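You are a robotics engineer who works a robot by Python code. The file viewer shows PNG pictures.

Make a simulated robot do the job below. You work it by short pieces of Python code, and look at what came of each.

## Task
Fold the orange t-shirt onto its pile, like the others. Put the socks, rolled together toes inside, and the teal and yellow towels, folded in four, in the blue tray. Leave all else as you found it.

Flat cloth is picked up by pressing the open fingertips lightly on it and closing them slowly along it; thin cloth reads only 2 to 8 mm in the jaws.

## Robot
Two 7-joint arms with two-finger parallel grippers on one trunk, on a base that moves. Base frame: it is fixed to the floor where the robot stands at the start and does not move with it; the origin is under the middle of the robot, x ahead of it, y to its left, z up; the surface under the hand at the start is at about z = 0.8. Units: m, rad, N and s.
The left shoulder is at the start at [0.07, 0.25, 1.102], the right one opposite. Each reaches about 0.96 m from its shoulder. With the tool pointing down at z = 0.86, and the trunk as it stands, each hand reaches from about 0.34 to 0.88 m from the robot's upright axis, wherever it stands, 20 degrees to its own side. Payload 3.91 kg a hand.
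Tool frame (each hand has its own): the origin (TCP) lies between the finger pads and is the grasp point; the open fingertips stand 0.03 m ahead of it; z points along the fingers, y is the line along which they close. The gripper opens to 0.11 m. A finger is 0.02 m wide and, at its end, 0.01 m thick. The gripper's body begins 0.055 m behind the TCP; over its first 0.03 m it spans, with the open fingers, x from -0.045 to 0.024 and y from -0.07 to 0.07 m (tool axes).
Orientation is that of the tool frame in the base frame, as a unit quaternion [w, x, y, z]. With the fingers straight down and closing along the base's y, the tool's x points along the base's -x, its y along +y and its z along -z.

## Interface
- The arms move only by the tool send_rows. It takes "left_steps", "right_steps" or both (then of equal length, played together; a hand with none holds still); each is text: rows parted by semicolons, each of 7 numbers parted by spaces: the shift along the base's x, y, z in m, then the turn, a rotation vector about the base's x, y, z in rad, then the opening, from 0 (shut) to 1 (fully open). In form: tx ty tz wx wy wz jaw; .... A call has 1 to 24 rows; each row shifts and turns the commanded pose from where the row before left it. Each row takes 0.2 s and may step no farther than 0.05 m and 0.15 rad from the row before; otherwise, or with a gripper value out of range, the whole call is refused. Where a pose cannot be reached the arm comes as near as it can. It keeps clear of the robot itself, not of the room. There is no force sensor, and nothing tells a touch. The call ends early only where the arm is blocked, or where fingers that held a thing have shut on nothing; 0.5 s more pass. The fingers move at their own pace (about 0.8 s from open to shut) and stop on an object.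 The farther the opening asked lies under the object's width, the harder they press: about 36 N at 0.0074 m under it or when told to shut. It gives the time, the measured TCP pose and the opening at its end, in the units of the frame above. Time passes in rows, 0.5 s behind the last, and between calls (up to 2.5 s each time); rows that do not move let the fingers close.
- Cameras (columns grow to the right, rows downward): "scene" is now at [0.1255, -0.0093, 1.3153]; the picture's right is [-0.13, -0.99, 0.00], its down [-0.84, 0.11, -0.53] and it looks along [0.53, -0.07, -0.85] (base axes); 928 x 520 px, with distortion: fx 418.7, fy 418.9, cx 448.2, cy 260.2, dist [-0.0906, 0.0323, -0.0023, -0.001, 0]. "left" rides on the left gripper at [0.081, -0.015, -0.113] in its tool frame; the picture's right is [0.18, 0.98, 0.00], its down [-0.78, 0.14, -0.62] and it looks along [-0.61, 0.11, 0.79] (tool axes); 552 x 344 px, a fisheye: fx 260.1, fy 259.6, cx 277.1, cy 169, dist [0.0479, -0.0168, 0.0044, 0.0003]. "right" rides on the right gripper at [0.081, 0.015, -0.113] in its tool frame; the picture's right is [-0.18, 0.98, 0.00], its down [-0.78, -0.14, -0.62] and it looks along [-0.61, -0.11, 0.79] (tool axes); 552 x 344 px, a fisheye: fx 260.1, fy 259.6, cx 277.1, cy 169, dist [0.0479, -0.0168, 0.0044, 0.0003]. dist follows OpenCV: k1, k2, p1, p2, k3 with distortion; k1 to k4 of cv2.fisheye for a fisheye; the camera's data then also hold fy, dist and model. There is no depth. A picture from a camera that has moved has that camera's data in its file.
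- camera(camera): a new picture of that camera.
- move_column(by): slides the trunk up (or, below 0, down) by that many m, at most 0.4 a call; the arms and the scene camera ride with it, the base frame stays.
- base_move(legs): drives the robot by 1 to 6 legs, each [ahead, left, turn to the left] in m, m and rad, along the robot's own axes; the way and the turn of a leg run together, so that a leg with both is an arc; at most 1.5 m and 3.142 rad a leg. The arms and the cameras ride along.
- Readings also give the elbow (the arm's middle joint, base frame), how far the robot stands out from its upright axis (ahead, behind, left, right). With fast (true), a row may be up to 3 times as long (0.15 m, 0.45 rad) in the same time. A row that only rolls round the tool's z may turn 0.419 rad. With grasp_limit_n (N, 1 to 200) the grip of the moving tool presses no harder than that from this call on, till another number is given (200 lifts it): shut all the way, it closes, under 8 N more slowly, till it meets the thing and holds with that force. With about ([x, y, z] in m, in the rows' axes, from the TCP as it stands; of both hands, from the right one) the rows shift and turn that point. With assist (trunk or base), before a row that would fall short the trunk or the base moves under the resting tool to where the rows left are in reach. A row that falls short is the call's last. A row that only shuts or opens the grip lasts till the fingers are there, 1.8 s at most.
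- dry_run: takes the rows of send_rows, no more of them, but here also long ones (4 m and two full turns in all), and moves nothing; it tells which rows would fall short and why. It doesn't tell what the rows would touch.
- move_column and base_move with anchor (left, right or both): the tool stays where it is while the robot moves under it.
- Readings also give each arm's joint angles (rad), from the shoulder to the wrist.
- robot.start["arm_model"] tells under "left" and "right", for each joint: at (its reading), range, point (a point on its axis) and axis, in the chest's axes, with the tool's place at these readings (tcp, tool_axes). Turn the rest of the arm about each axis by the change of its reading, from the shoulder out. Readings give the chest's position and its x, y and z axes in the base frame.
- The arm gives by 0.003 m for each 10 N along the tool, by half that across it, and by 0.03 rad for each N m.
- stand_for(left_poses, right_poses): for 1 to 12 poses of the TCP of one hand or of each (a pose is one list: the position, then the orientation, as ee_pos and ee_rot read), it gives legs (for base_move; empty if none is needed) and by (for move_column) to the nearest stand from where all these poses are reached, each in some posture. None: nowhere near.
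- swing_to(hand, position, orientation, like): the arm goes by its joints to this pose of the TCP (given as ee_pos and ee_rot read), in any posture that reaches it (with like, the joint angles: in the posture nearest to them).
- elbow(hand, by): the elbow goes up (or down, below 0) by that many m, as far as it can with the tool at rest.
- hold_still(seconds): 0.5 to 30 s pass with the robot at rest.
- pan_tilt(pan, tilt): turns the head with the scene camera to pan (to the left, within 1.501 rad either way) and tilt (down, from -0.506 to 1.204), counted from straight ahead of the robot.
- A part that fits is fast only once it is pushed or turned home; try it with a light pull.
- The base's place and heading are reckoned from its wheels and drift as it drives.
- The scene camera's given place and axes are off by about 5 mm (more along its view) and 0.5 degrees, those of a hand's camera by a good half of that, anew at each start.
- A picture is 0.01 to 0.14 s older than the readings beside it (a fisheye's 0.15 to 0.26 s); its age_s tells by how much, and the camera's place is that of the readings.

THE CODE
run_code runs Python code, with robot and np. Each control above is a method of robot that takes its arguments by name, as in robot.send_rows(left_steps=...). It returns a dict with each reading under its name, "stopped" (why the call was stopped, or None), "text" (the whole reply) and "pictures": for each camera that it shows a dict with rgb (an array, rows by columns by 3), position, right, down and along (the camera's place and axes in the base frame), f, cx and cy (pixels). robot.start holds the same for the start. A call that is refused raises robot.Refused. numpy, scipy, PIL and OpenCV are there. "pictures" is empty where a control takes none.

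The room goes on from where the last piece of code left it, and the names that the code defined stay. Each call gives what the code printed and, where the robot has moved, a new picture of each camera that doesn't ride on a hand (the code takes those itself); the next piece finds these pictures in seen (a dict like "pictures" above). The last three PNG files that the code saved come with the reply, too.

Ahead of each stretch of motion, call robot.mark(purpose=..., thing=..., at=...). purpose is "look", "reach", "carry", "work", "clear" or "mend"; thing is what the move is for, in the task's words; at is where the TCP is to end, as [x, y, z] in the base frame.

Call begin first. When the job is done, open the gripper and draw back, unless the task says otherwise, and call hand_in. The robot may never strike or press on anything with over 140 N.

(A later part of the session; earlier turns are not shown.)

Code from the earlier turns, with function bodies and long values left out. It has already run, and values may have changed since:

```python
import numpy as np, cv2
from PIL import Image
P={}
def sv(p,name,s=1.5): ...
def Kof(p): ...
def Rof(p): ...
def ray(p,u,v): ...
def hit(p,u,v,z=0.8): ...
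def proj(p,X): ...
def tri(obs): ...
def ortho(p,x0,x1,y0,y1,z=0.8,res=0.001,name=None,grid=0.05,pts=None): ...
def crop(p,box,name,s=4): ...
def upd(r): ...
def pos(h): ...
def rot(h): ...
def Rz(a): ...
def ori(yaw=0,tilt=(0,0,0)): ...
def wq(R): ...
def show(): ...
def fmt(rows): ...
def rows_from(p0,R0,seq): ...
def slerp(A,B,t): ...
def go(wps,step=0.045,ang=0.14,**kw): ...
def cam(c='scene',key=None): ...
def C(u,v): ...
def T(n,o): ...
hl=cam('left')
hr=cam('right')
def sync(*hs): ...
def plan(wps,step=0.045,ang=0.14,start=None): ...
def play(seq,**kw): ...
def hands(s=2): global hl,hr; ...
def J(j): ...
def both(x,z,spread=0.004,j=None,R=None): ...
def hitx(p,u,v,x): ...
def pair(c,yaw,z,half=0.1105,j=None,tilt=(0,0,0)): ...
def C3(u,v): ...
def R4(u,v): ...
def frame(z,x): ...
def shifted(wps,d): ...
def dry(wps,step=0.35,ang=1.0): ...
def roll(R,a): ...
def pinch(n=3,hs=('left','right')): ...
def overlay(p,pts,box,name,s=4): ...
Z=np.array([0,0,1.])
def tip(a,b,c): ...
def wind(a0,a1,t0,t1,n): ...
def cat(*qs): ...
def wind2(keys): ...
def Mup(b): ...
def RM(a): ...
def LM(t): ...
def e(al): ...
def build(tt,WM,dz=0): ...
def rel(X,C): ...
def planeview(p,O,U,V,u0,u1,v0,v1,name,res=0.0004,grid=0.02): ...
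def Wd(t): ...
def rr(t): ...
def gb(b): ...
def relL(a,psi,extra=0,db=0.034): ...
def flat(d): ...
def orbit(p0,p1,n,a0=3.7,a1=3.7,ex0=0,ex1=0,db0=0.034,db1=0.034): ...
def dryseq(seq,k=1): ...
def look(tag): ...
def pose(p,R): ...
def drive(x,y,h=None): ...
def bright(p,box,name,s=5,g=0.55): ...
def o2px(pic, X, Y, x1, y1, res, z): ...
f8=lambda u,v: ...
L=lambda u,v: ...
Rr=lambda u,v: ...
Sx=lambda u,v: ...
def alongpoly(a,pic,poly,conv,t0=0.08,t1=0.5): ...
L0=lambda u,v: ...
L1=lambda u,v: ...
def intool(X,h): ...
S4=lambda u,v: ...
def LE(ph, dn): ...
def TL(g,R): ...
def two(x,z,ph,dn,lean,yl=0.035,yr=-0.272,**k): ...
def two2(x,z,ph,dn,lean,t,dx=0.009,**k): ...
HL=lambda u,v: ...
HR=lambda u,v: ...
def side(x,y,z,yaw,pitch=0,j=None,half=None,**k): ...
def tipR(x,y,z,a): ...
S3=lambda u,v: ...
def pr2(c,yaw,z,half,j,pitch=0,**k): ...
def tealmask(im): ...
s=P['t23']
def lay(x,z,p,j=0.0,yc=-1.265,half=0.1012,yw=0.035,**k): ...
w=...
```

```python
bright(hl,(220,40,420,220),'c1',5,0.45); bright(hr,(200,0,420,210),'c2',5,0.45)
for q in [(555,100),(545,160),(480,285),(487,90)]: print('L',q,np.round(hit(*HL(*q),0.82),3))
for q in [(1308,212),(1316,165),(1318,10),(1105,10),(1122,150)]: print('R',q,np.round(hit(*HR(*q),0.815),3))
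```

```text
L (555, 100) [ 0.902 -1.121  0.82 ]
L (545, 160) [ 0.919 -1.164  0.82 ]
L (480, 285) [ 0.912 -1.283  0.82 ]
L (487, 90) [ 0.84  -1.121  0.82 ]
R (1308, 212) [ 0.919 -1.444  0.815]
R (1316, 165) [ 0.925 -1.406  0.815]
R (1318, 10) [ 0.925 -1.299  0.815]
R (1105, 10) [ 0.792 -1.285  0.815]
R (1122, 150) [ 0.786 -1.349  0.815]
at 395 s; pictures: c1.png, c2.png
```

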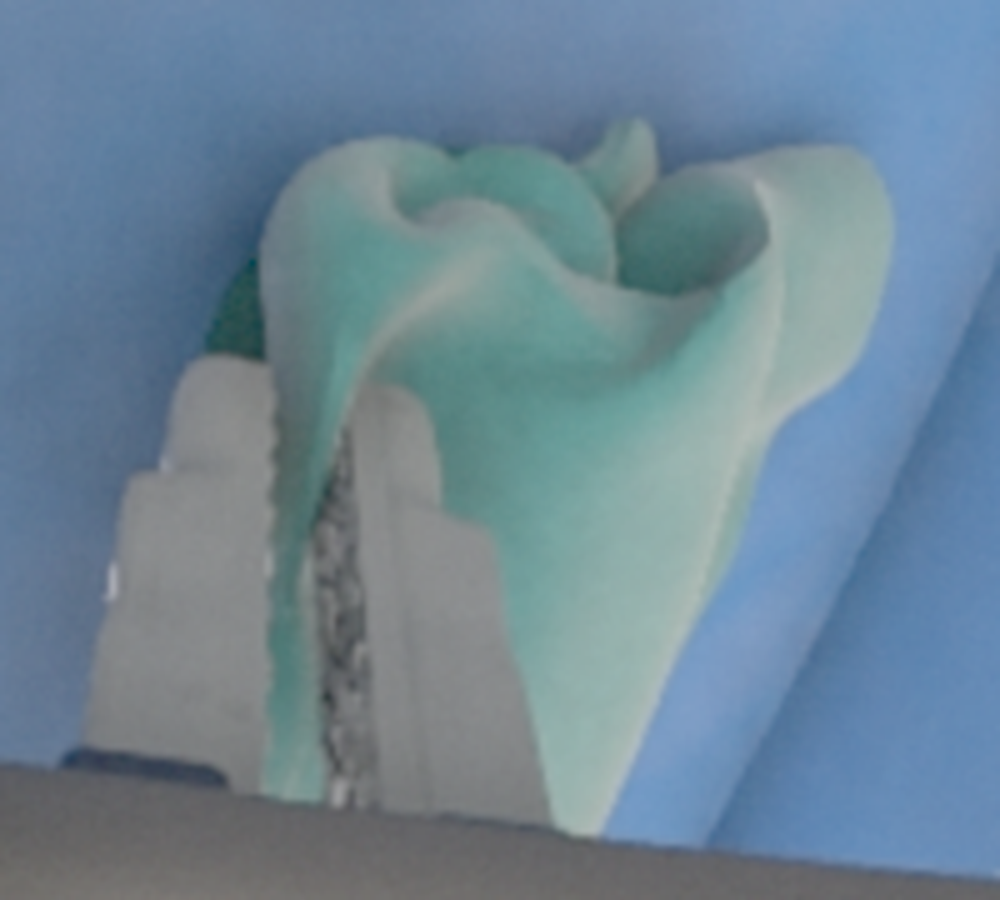

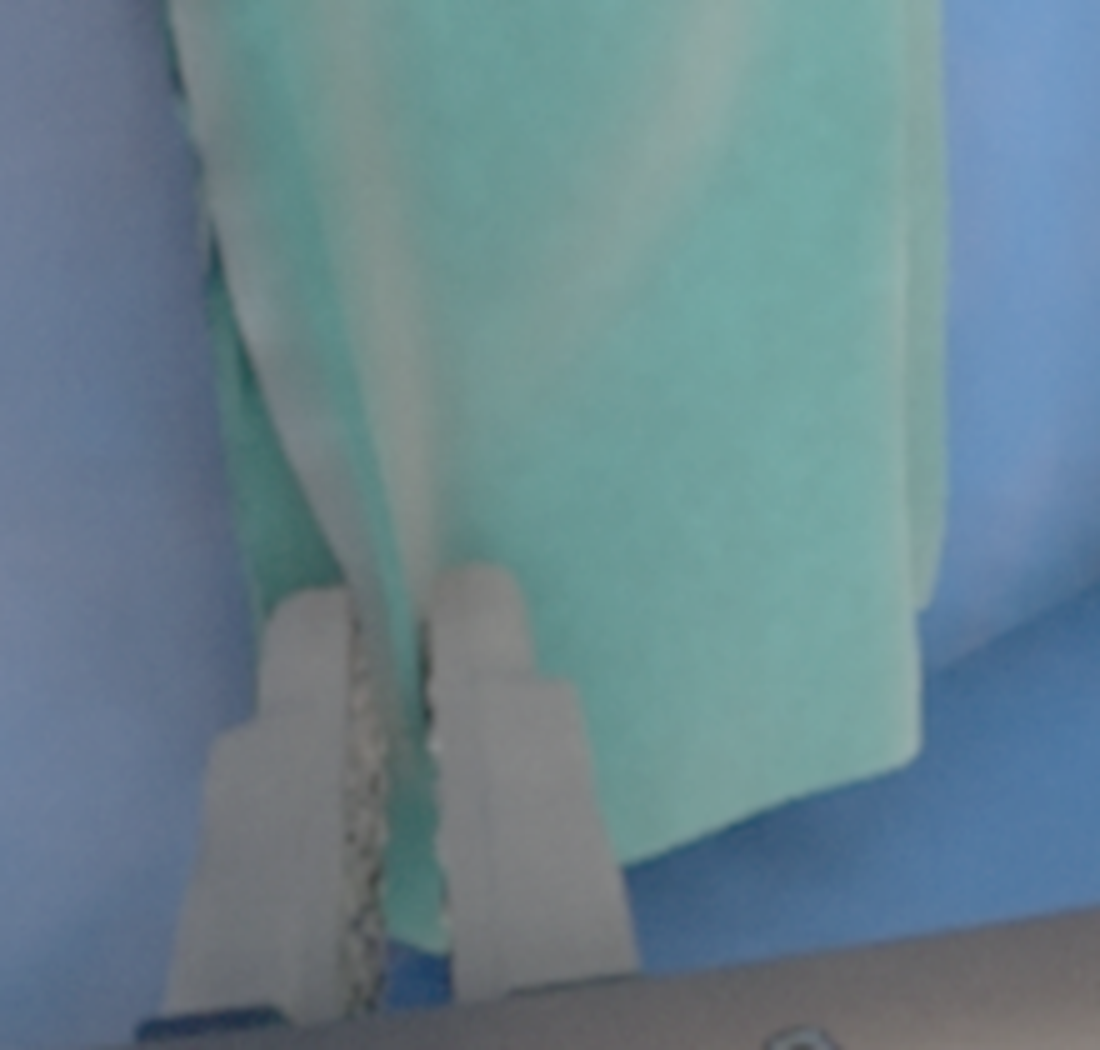

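```python
for X in (0.94,0.93,0.92):
    print(X,end=' '); dry([lay(0.83,0.93,0.65),lay(X-0.02,1.0,0.9),lay(X,0.99,0.95),lay(X-0.015,0.955,0.95)])
```

```text
0.94 4 rows: every row is in reach
0.93 4 rows: every row is in reach
0.92 4 rows: every row is in reach
at 395 s; pictures: scene
```

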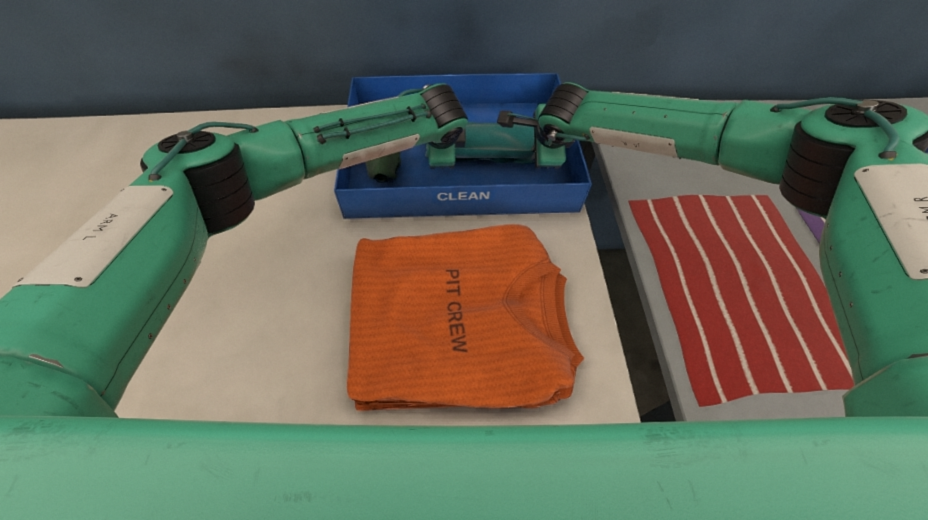

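```python
robot.mark(purpose='mend',thing='teal towel',at=[0.90,-1.16,1.01])
go([lay(0.83,0.93,0.62,half=0.1005),lay(0.925,0.995,0.85,half=0.1005)],step=0.035); P['t25']=cam('scene'); hands()
bright(hl,(150,0,420,220),'c1',4,0.5); bright(hr,(130,0,420,220),'c2',4,0.5); bright(P['t25'],(380,30,620,200),'c3',5,0.55)
```

```text
left rows 8 at [ 0.8997 -1.1614  1.0146] err [ 0.0007 -0.0004 -0.0002] rot err 0.010 open 0.0072
right rows 8 at [ 0.9064 -1.3595  1.0189] err [0.0004 0.0024 0.0001] rot err 0.007 open 0.0075
at 397 s; pictures: scene, c1.png, c2.png, c3.png
```

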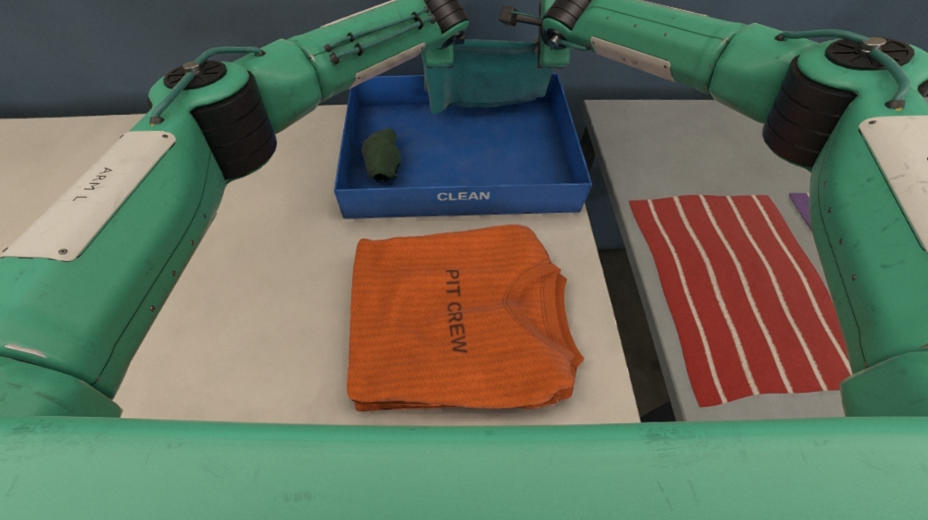

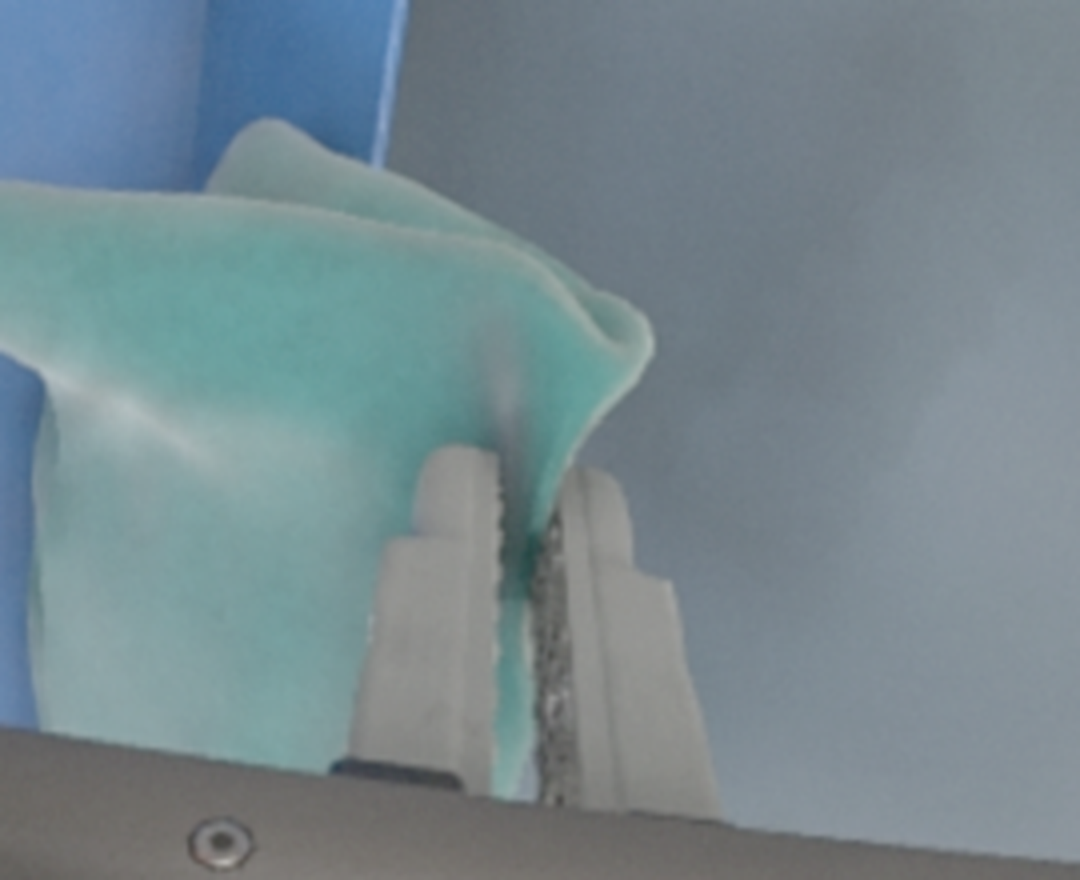

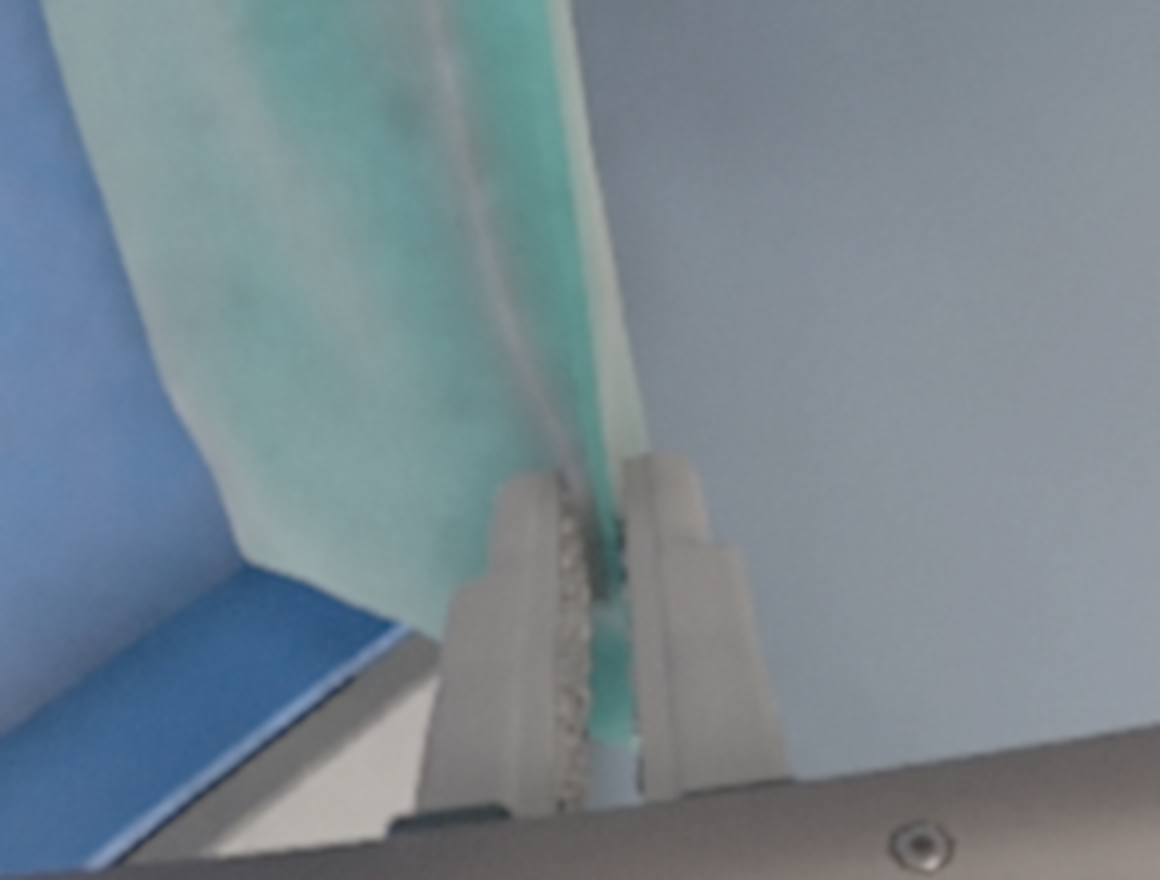

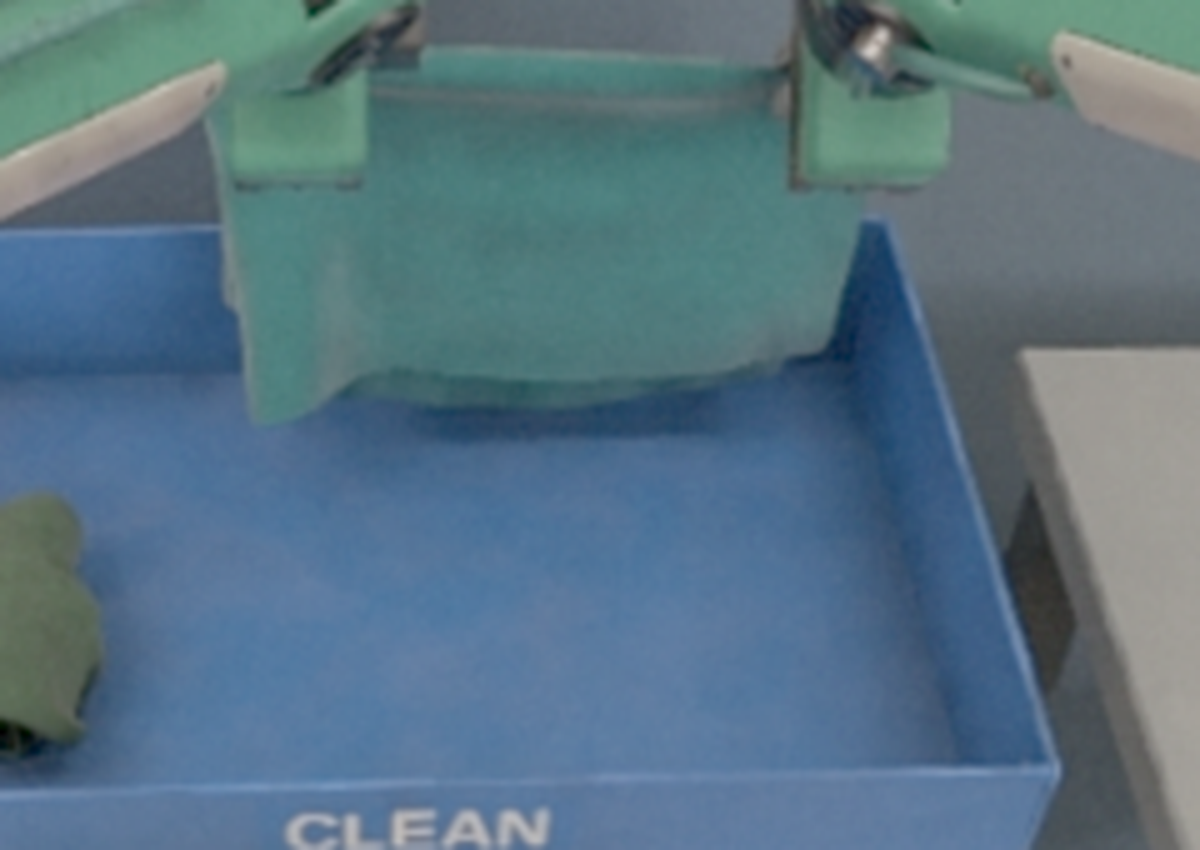

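```python
s=P['t25']; S5=lambda u,v:(s,380+u/5,30+v/5); L4=lambda u,v:(hl,150+u/4,v/4); R4=lambda u,v:(hr,130+u/4,v/4)
T('right corner',[S5(828,352),R4(245,560)])
T('far tube',[S5(228,305),L4(265,120)])
T('knee L',[S5(352,385),L4(42,375)])
bright(hl,(60,0,330,200),'c1',4,0.5)
print([alongpoly(R4(u,v),s,[(352,385),(450,400),(560,407),(700,388),(780,368),(828,352)],S5,0.1,0.4) for u,v in [(165,385),(100,200),(45,10)]])
```

```text
right corner [ 0.9274 -1.3989  0.8692] [0.0005 0.0005]
far tube [ 0.9745 -1.1253  0.8576] [0.0012 0.0012]
knee L [ 0.912  -1.1834  0.8603] [0.001 0.001]
[(array([ 0.9317, -1.3519,  0.8482]), np.float64(0.1)), (array([ 0.9365, -1.3014,  0.8342]), np.float64(0.0)), (array([ 0.9379, -1.2488,  0.8318]), np.float64(0.1))]
at 397 s; pictures: c1.png
```

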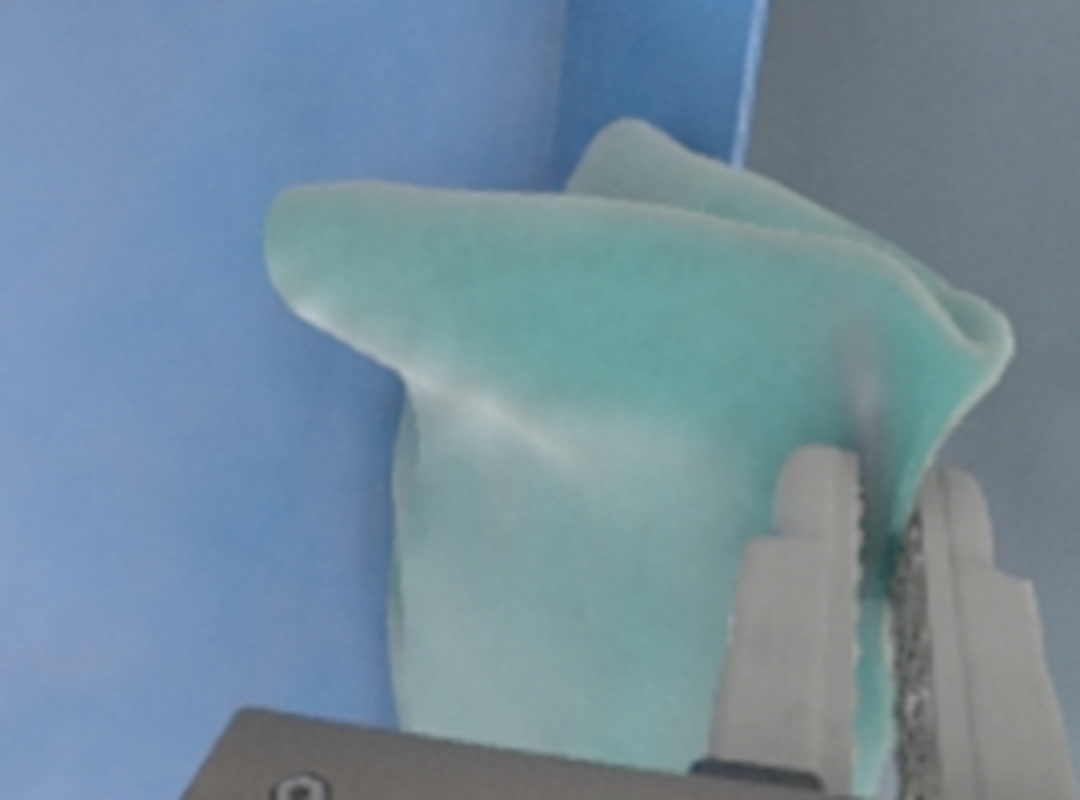

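```python
T('near tube tip',[S5(262,422),(hl,60+270/4,225/4)])
T('near tube root',[S5(215,120),(hl,60+870/4,245/4)])
```

```text
near tube tip [ 0.8792 -1.1423  0.8652] [0.0026 0.0026]
near tube root [ 0.9465 -1.126   0.9668] [0.0014 0.0014]
at 397 s; pictures: none, as the robot has not moved
```

```python
H=0.1005
w=[lay(0.92,0.965,0.85,half=H,step=0.03),lay(0.87,0.945,0.8,half=H,step=0.03),lay(0.81,0.925,0.7,half=H,step=0.03),lay(0.755,0.895,0.5,half=H,step=0.025),lay(0.718,0.865,0.3,half=H,step=0.02)]
dry(w+[lay(0.705,0.83,0.18,half=H)])
robot.mark(purpose='mend',thing='teal towel',at=[0.70,-1.168,0.86])
go(w); P['t26']=cam('scene'); hands(); bright(hl,(200,20,470,230),'c1',4,0.45); bright(hr,(180,0,450,220),'c2',4,0.45)
```

```text
14 rows: every row is in reach
left rows 13 at [ 0.7057 -1.1678  0.8931] err [ 0.0001 -0.0001 -0.0006] rot err 0.007 open 0.007
right rows 13 at [ 0.7127 -1.3667  0.8977] err [0.     0.0019 0.    ] rot err 0.006 open 0.0072
at 403 s; pictures: scene, hands.png, c1.png, c2.png
```

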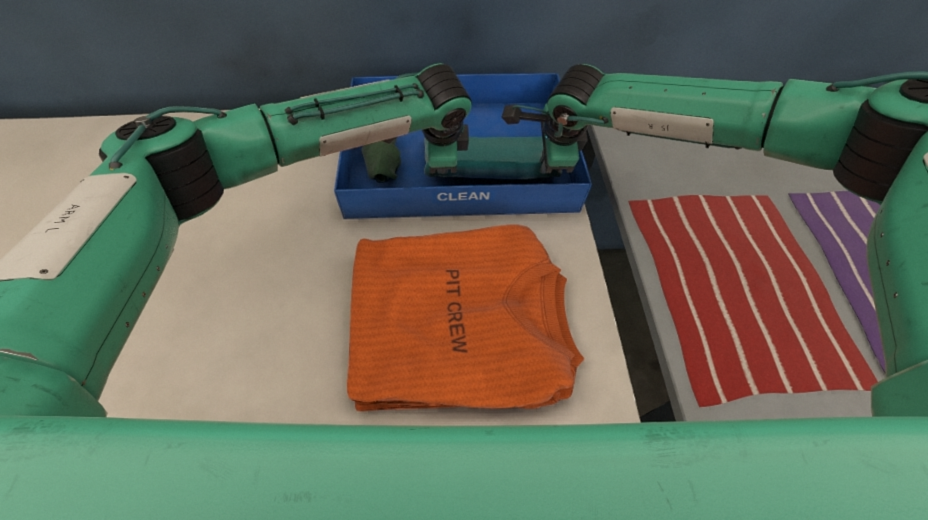

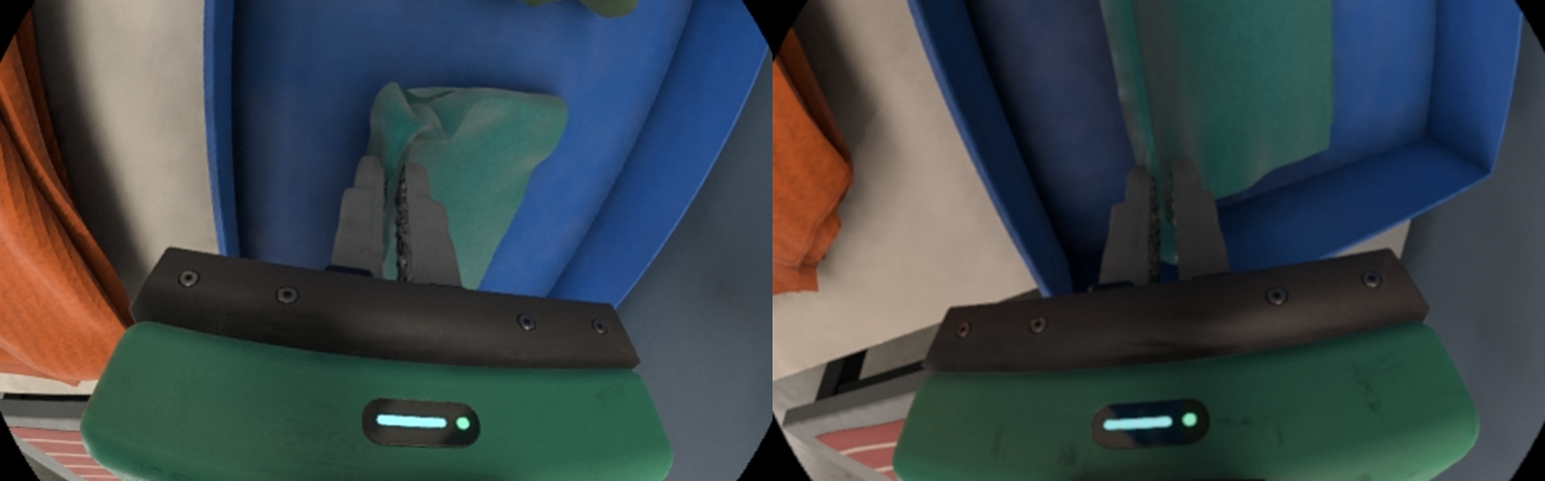

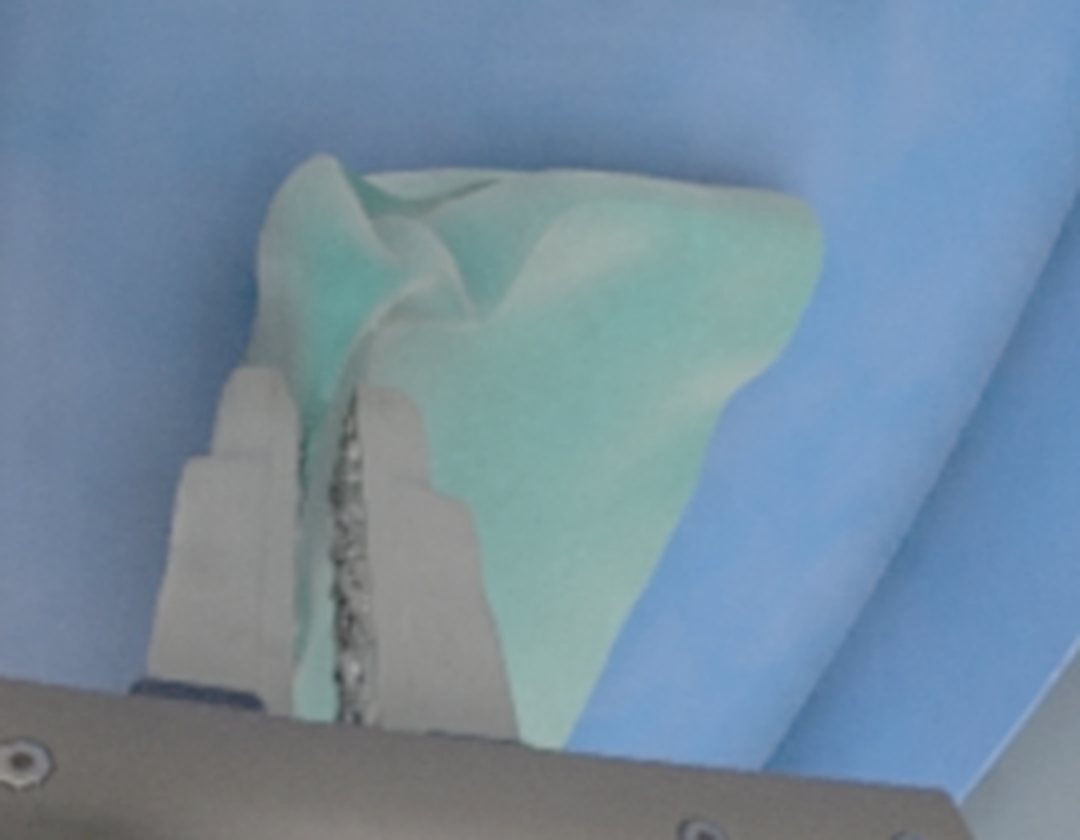

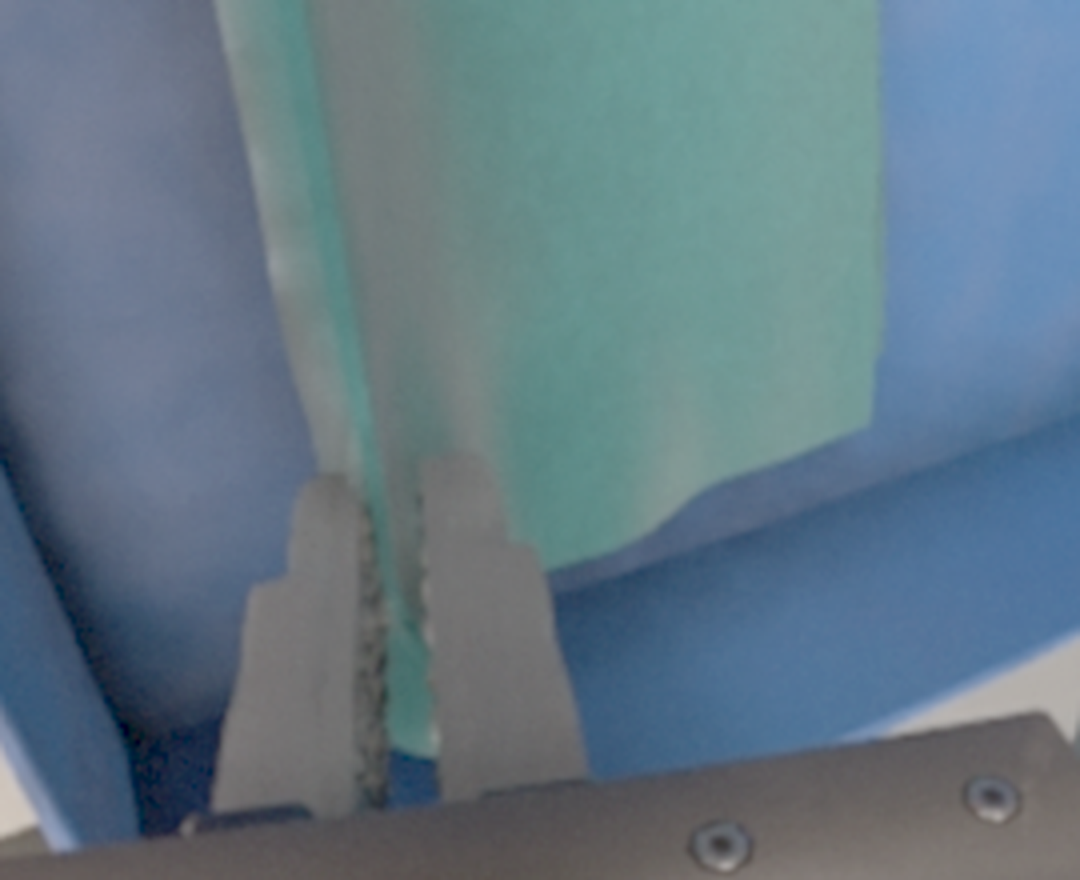

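```python
w=[lay(0.722,0.838,0.28,half=H,step=0.015),lay(0.755,0.829,0.42,half=H,step=0.015),lay(0.785,0.826,0.58,half=H,step=0.015)]
dry(w+[lay(0.85,0.824,0.8,half=H)])
robot.mark(purpose='carry',thing='teal towel',at=[0.825,-1.163,0.846])
go(w); P['t27']=cam('scene'); hands(); bright(hl,(200,20,470,230),'c1',4,0.45); bright(hr,(180,0,450,220),'c2',4,0.45)
```

```text
8 rows: every row is in reach
left rows 7 at [ 0.7638 -1.1664  0.8536] err [-0.0013 -0.0007  0.0025] rot err 0.011 open 0.0069
right rows 7 at [ 0.7707 -1.3641  0.8589] err [-0.0014  0.0024  0.0038] rot err 0.006 open 0.0072
at 405 s; pictures: scene, hands.png, c1.png, c2.png
```

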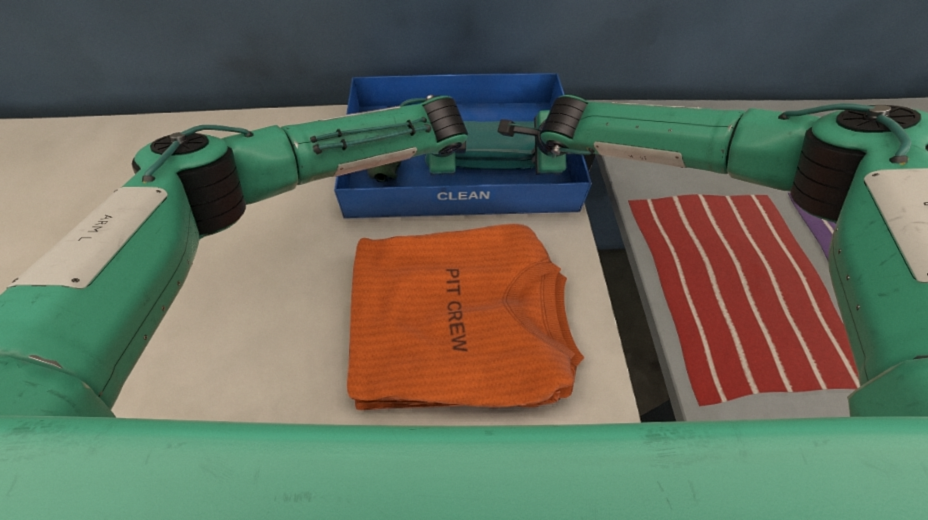

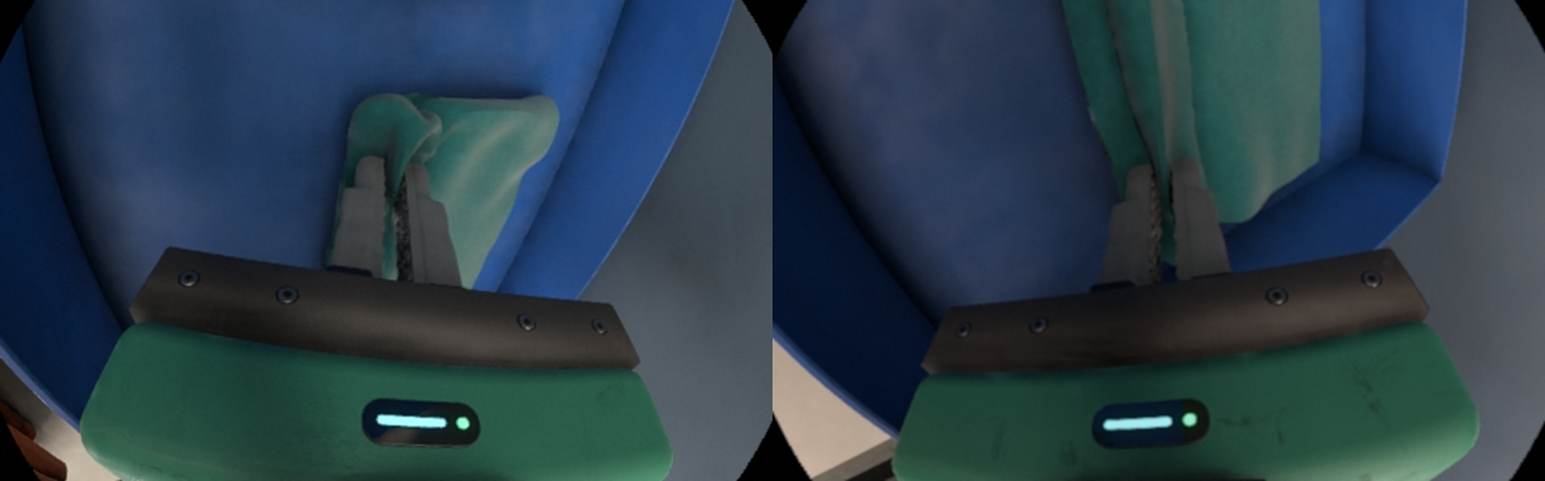

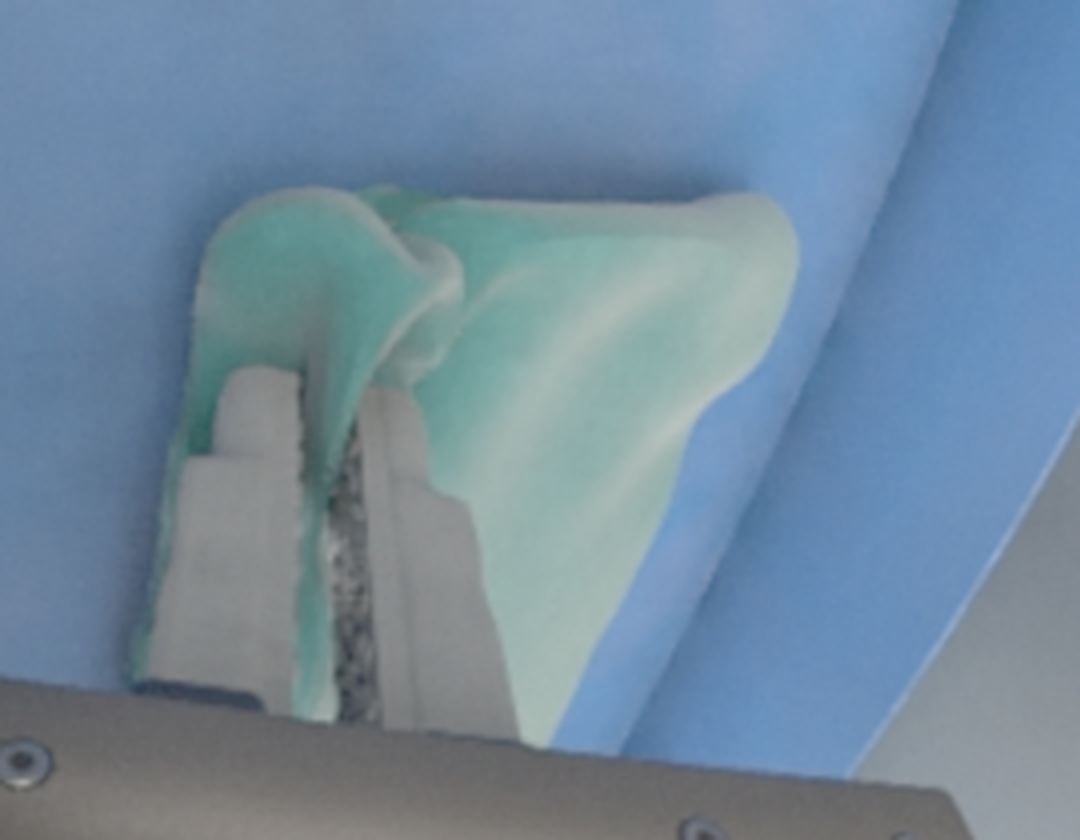

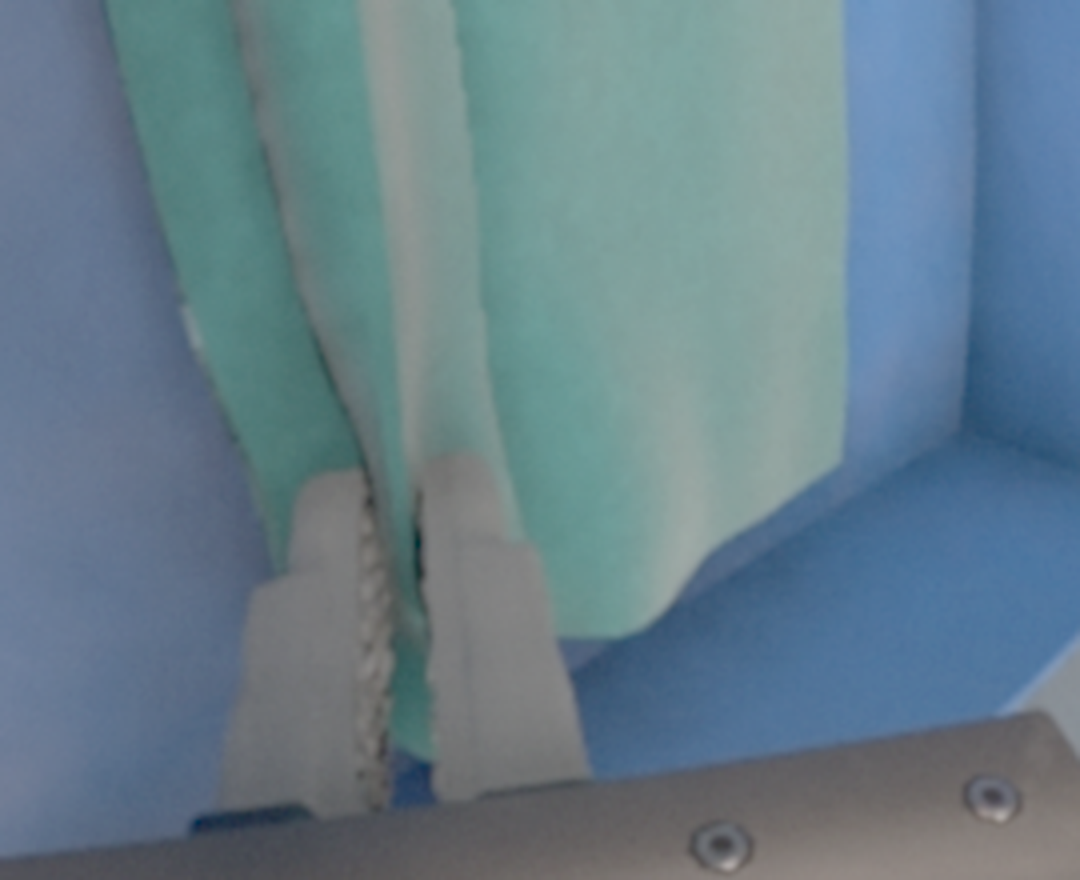

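```python
w=[lay(0.765,0.848,0.45,half=H,step=0.025),lay(0.73,0.848,0.28,half=H,step=0.02),lay(0.708,0.832,0.15,half=H,step=0.015),lay(0.704,0.820,0.12,half=H,step=0.008)]
dry(w)
robot.mark(purpose='mend',thing='teal towel',at=[0.697,-1.168,0.85])
go(w); P['t28']=cam('scene'); hands(); bright(hl,(200,20,470,230),'c1',4,0.45); bright(hr,(180,0,450,220),'c2',4,0.45)
```

```text
8 rows: every row is in reach
left rows 8 at [ 0.6967 -1.168   0.8526] err [-0.0002  0.      0.0028] rot err 0.012 open 0.0067
right rows 8 at [ 0.7041 -1.3674  0.8569] err [0.0002 0.0015 0.0031] rot err 0.010 open 0.007
at 407 s; pictures: scene, hands.png, c1.png, c2.png
```

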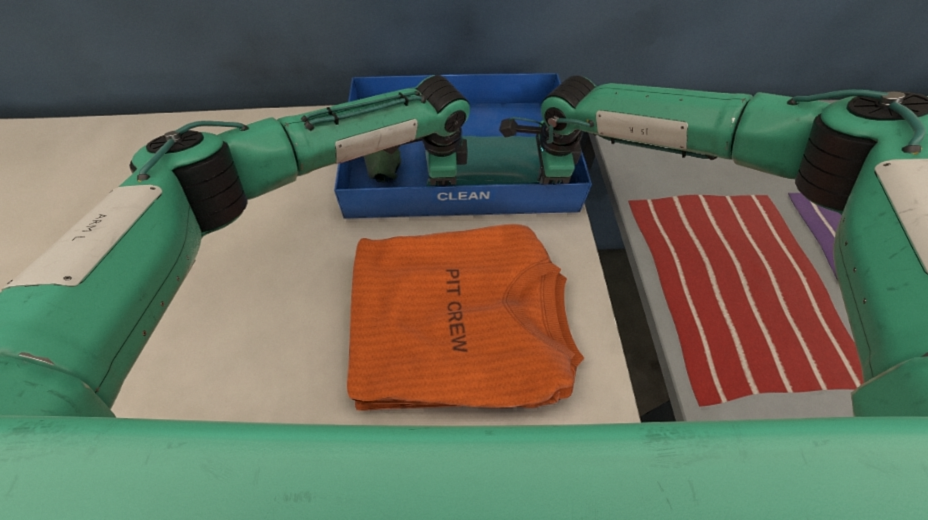

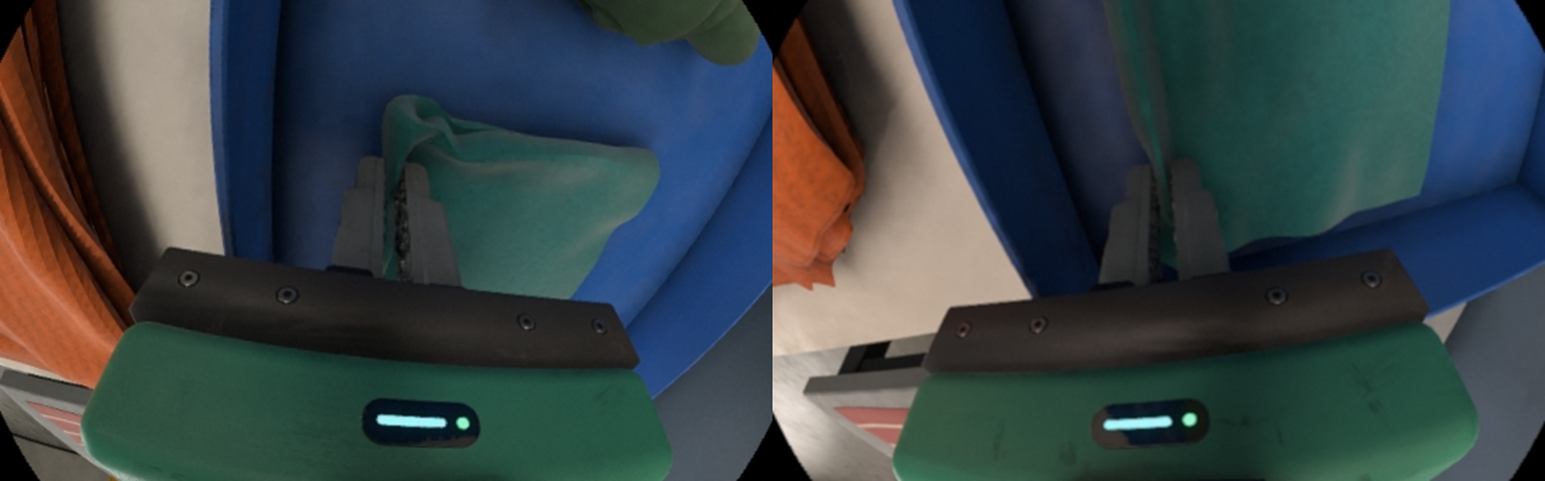

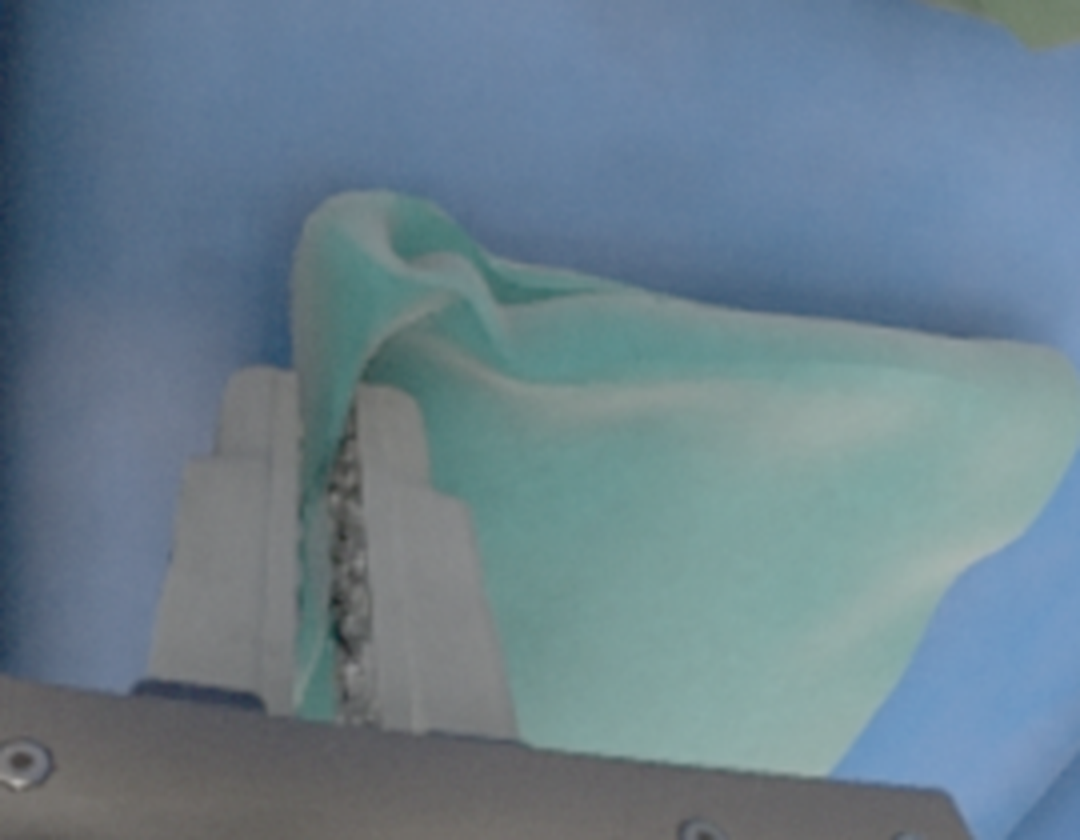

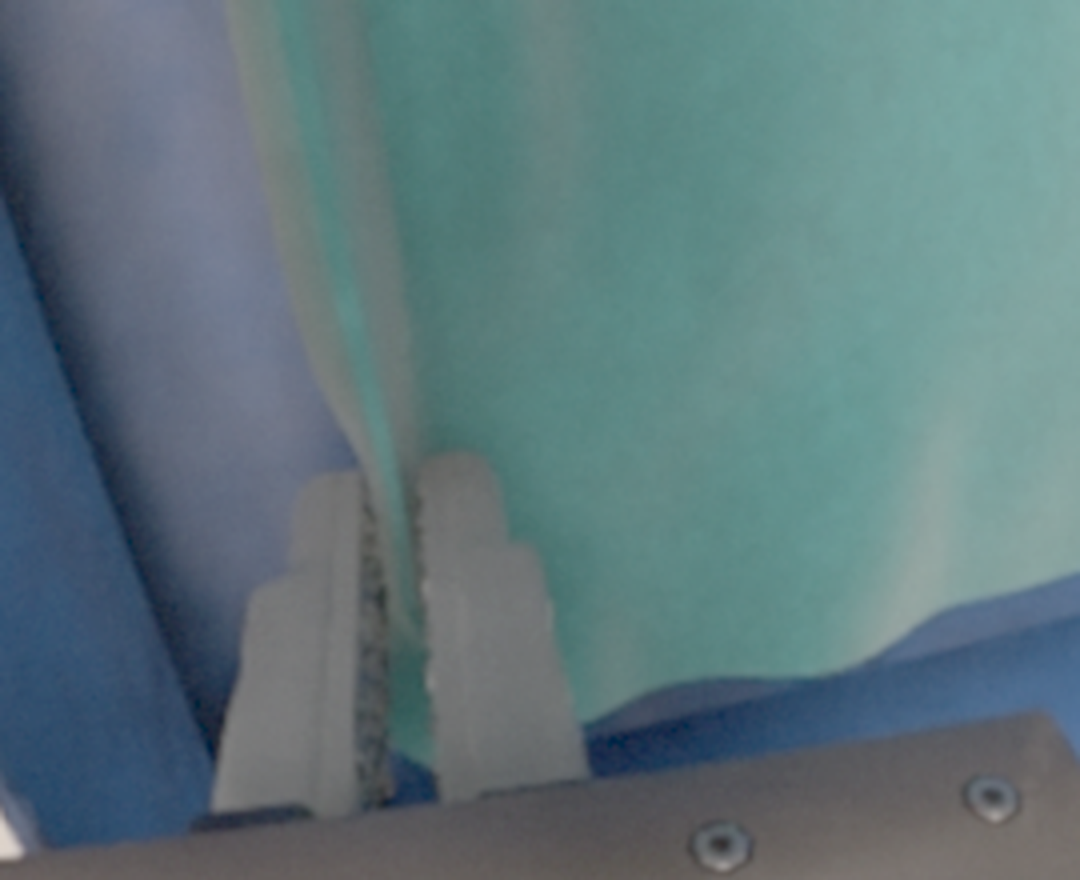

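```python
for q in [(658,170),(575,295)]: print('L',q,np.round(hit(*HL(*q),0.825),3))
for q in [(1420,195),(1449,10)]: print('R',q,np.round(hit(*HR(*q),0.822),3))
w=[lay(0.706,0.8215,0.12,half=H,n=1),lay(0.77,0.8212,0.2,half=H,step=0.017)]
dry(w+[lay(0.80,0.8205,0.45,half=H),lay(0.842,0.820,0.65,half=H)])
robot.mark(purpose='carry',thing='teal towel',at=[0.82,-1.163,0.844])
go(w); P['t29']=cam('scene'); hands()
```

```text
L (658, 170) [ 0.853 -1.13   0.825]
L (575, 295) [ 0.851 -1.234  0.825]
R (1420, 195) [ 0.869 -1.407  0.822]
R (1449, 10) [ 0.867 -1.294  0.822]
7 rows: every row is in reach
left rows 5 at [ 0.759  -1.1668  0.8524] err [-0.0015 -0.001   0.0018] rot err 0.011 open 0.0067
right rows 5 at [ 0.767  -1.3652  0.8573] err [-0.0006  0.0015  0.0027] rot err 0.008 open 0.0067
at 408 s; pictures: scene, hands.png
```

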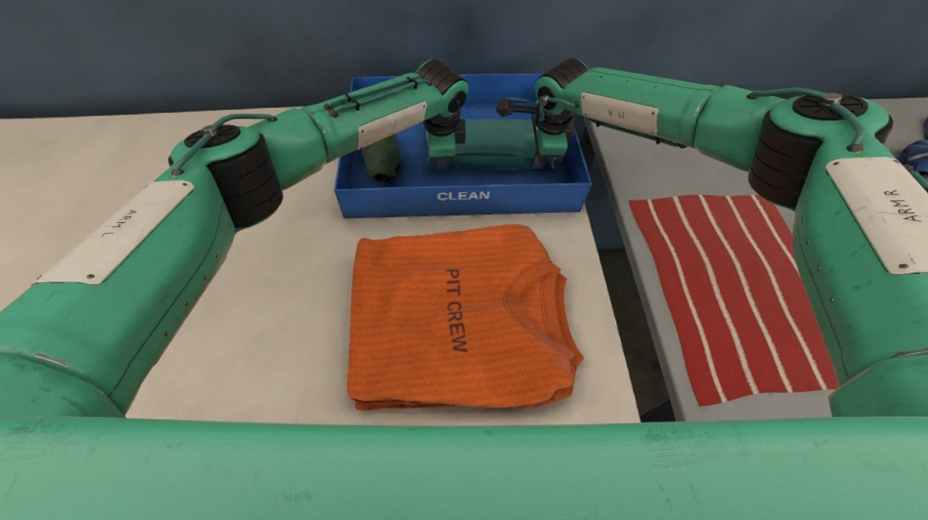

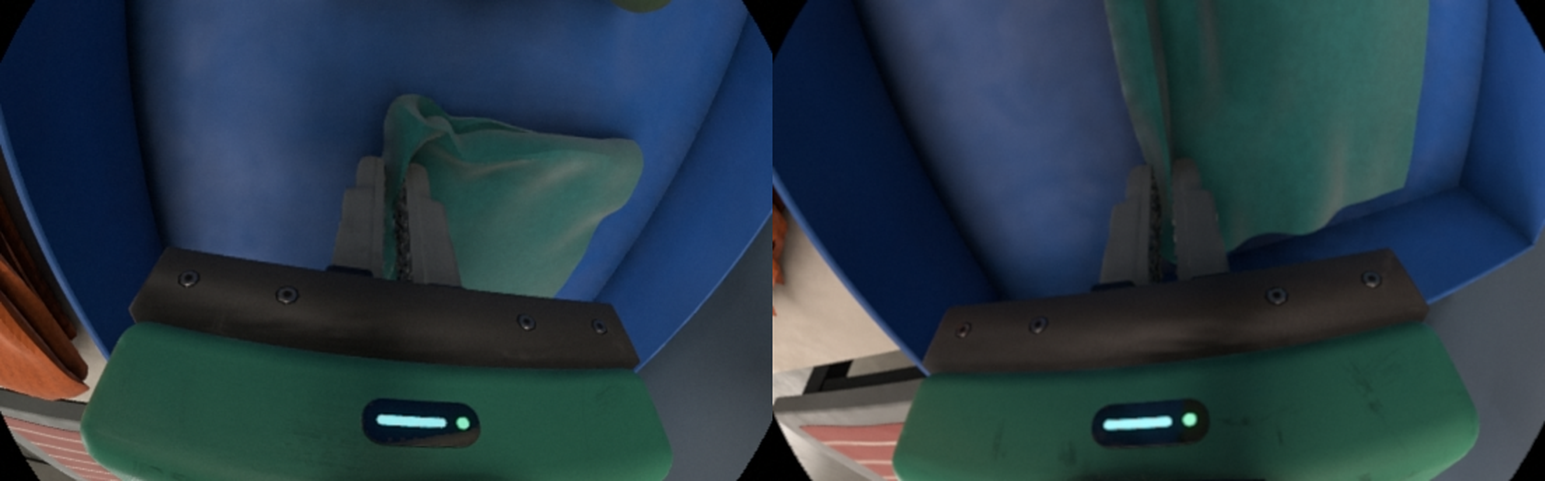

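```python
w=[lay(0.805,0.8212,0.42,half=H,step=0.015),lay(0.838,0.821,0.66,half=H,step=0.015)]
go(w); hands(); Image.open('hands.png').save('h0.png')
robot.mark(purpose='clear',thing='teal towel',at=[0.72,-1.16,0.96])
w=[lay(0.832,0.826,0.74,half=H,n=1),lay(0.831,0.830,0.76,0.26,half=H,n=3),lay(0.808,0.85,0.76,0.3,half=H,n=2),lay(0.77,0.90,0.65,0.35,half=H,n=2),lay(0.72,0.97,0.45,0.4,half=0.13,n=2)]
go(w); P['t30']=cam('scene'); hands(); bright(P['t30'],(330,50,620,230),'c3',4,0.55)
```

```text
left rows 4 at [ 0.8153 -1.1641  0.8448] err [-0.0008 -0.0002  0.0001] rot err 0.012 open 0.0066
right rows 4 at [ 0.8231 -1.3626  0.8511] err [-0.      0.0022  0.0024] rot err 0.001 open 0.0066
left rows 11 at [ 0.7019 -1.1373  0.9973] err [-0.0005  0.001   0.0003] rot err 0.003 open 0.0426
right rows 11 at [ 0.7106 -1.3967  1.0026] err [-0.0009  0.0015  0.0016] rot err 0.004 open 0.0424
at 413 s; pictures: scene, h0.png, hands.png, c3.png
```

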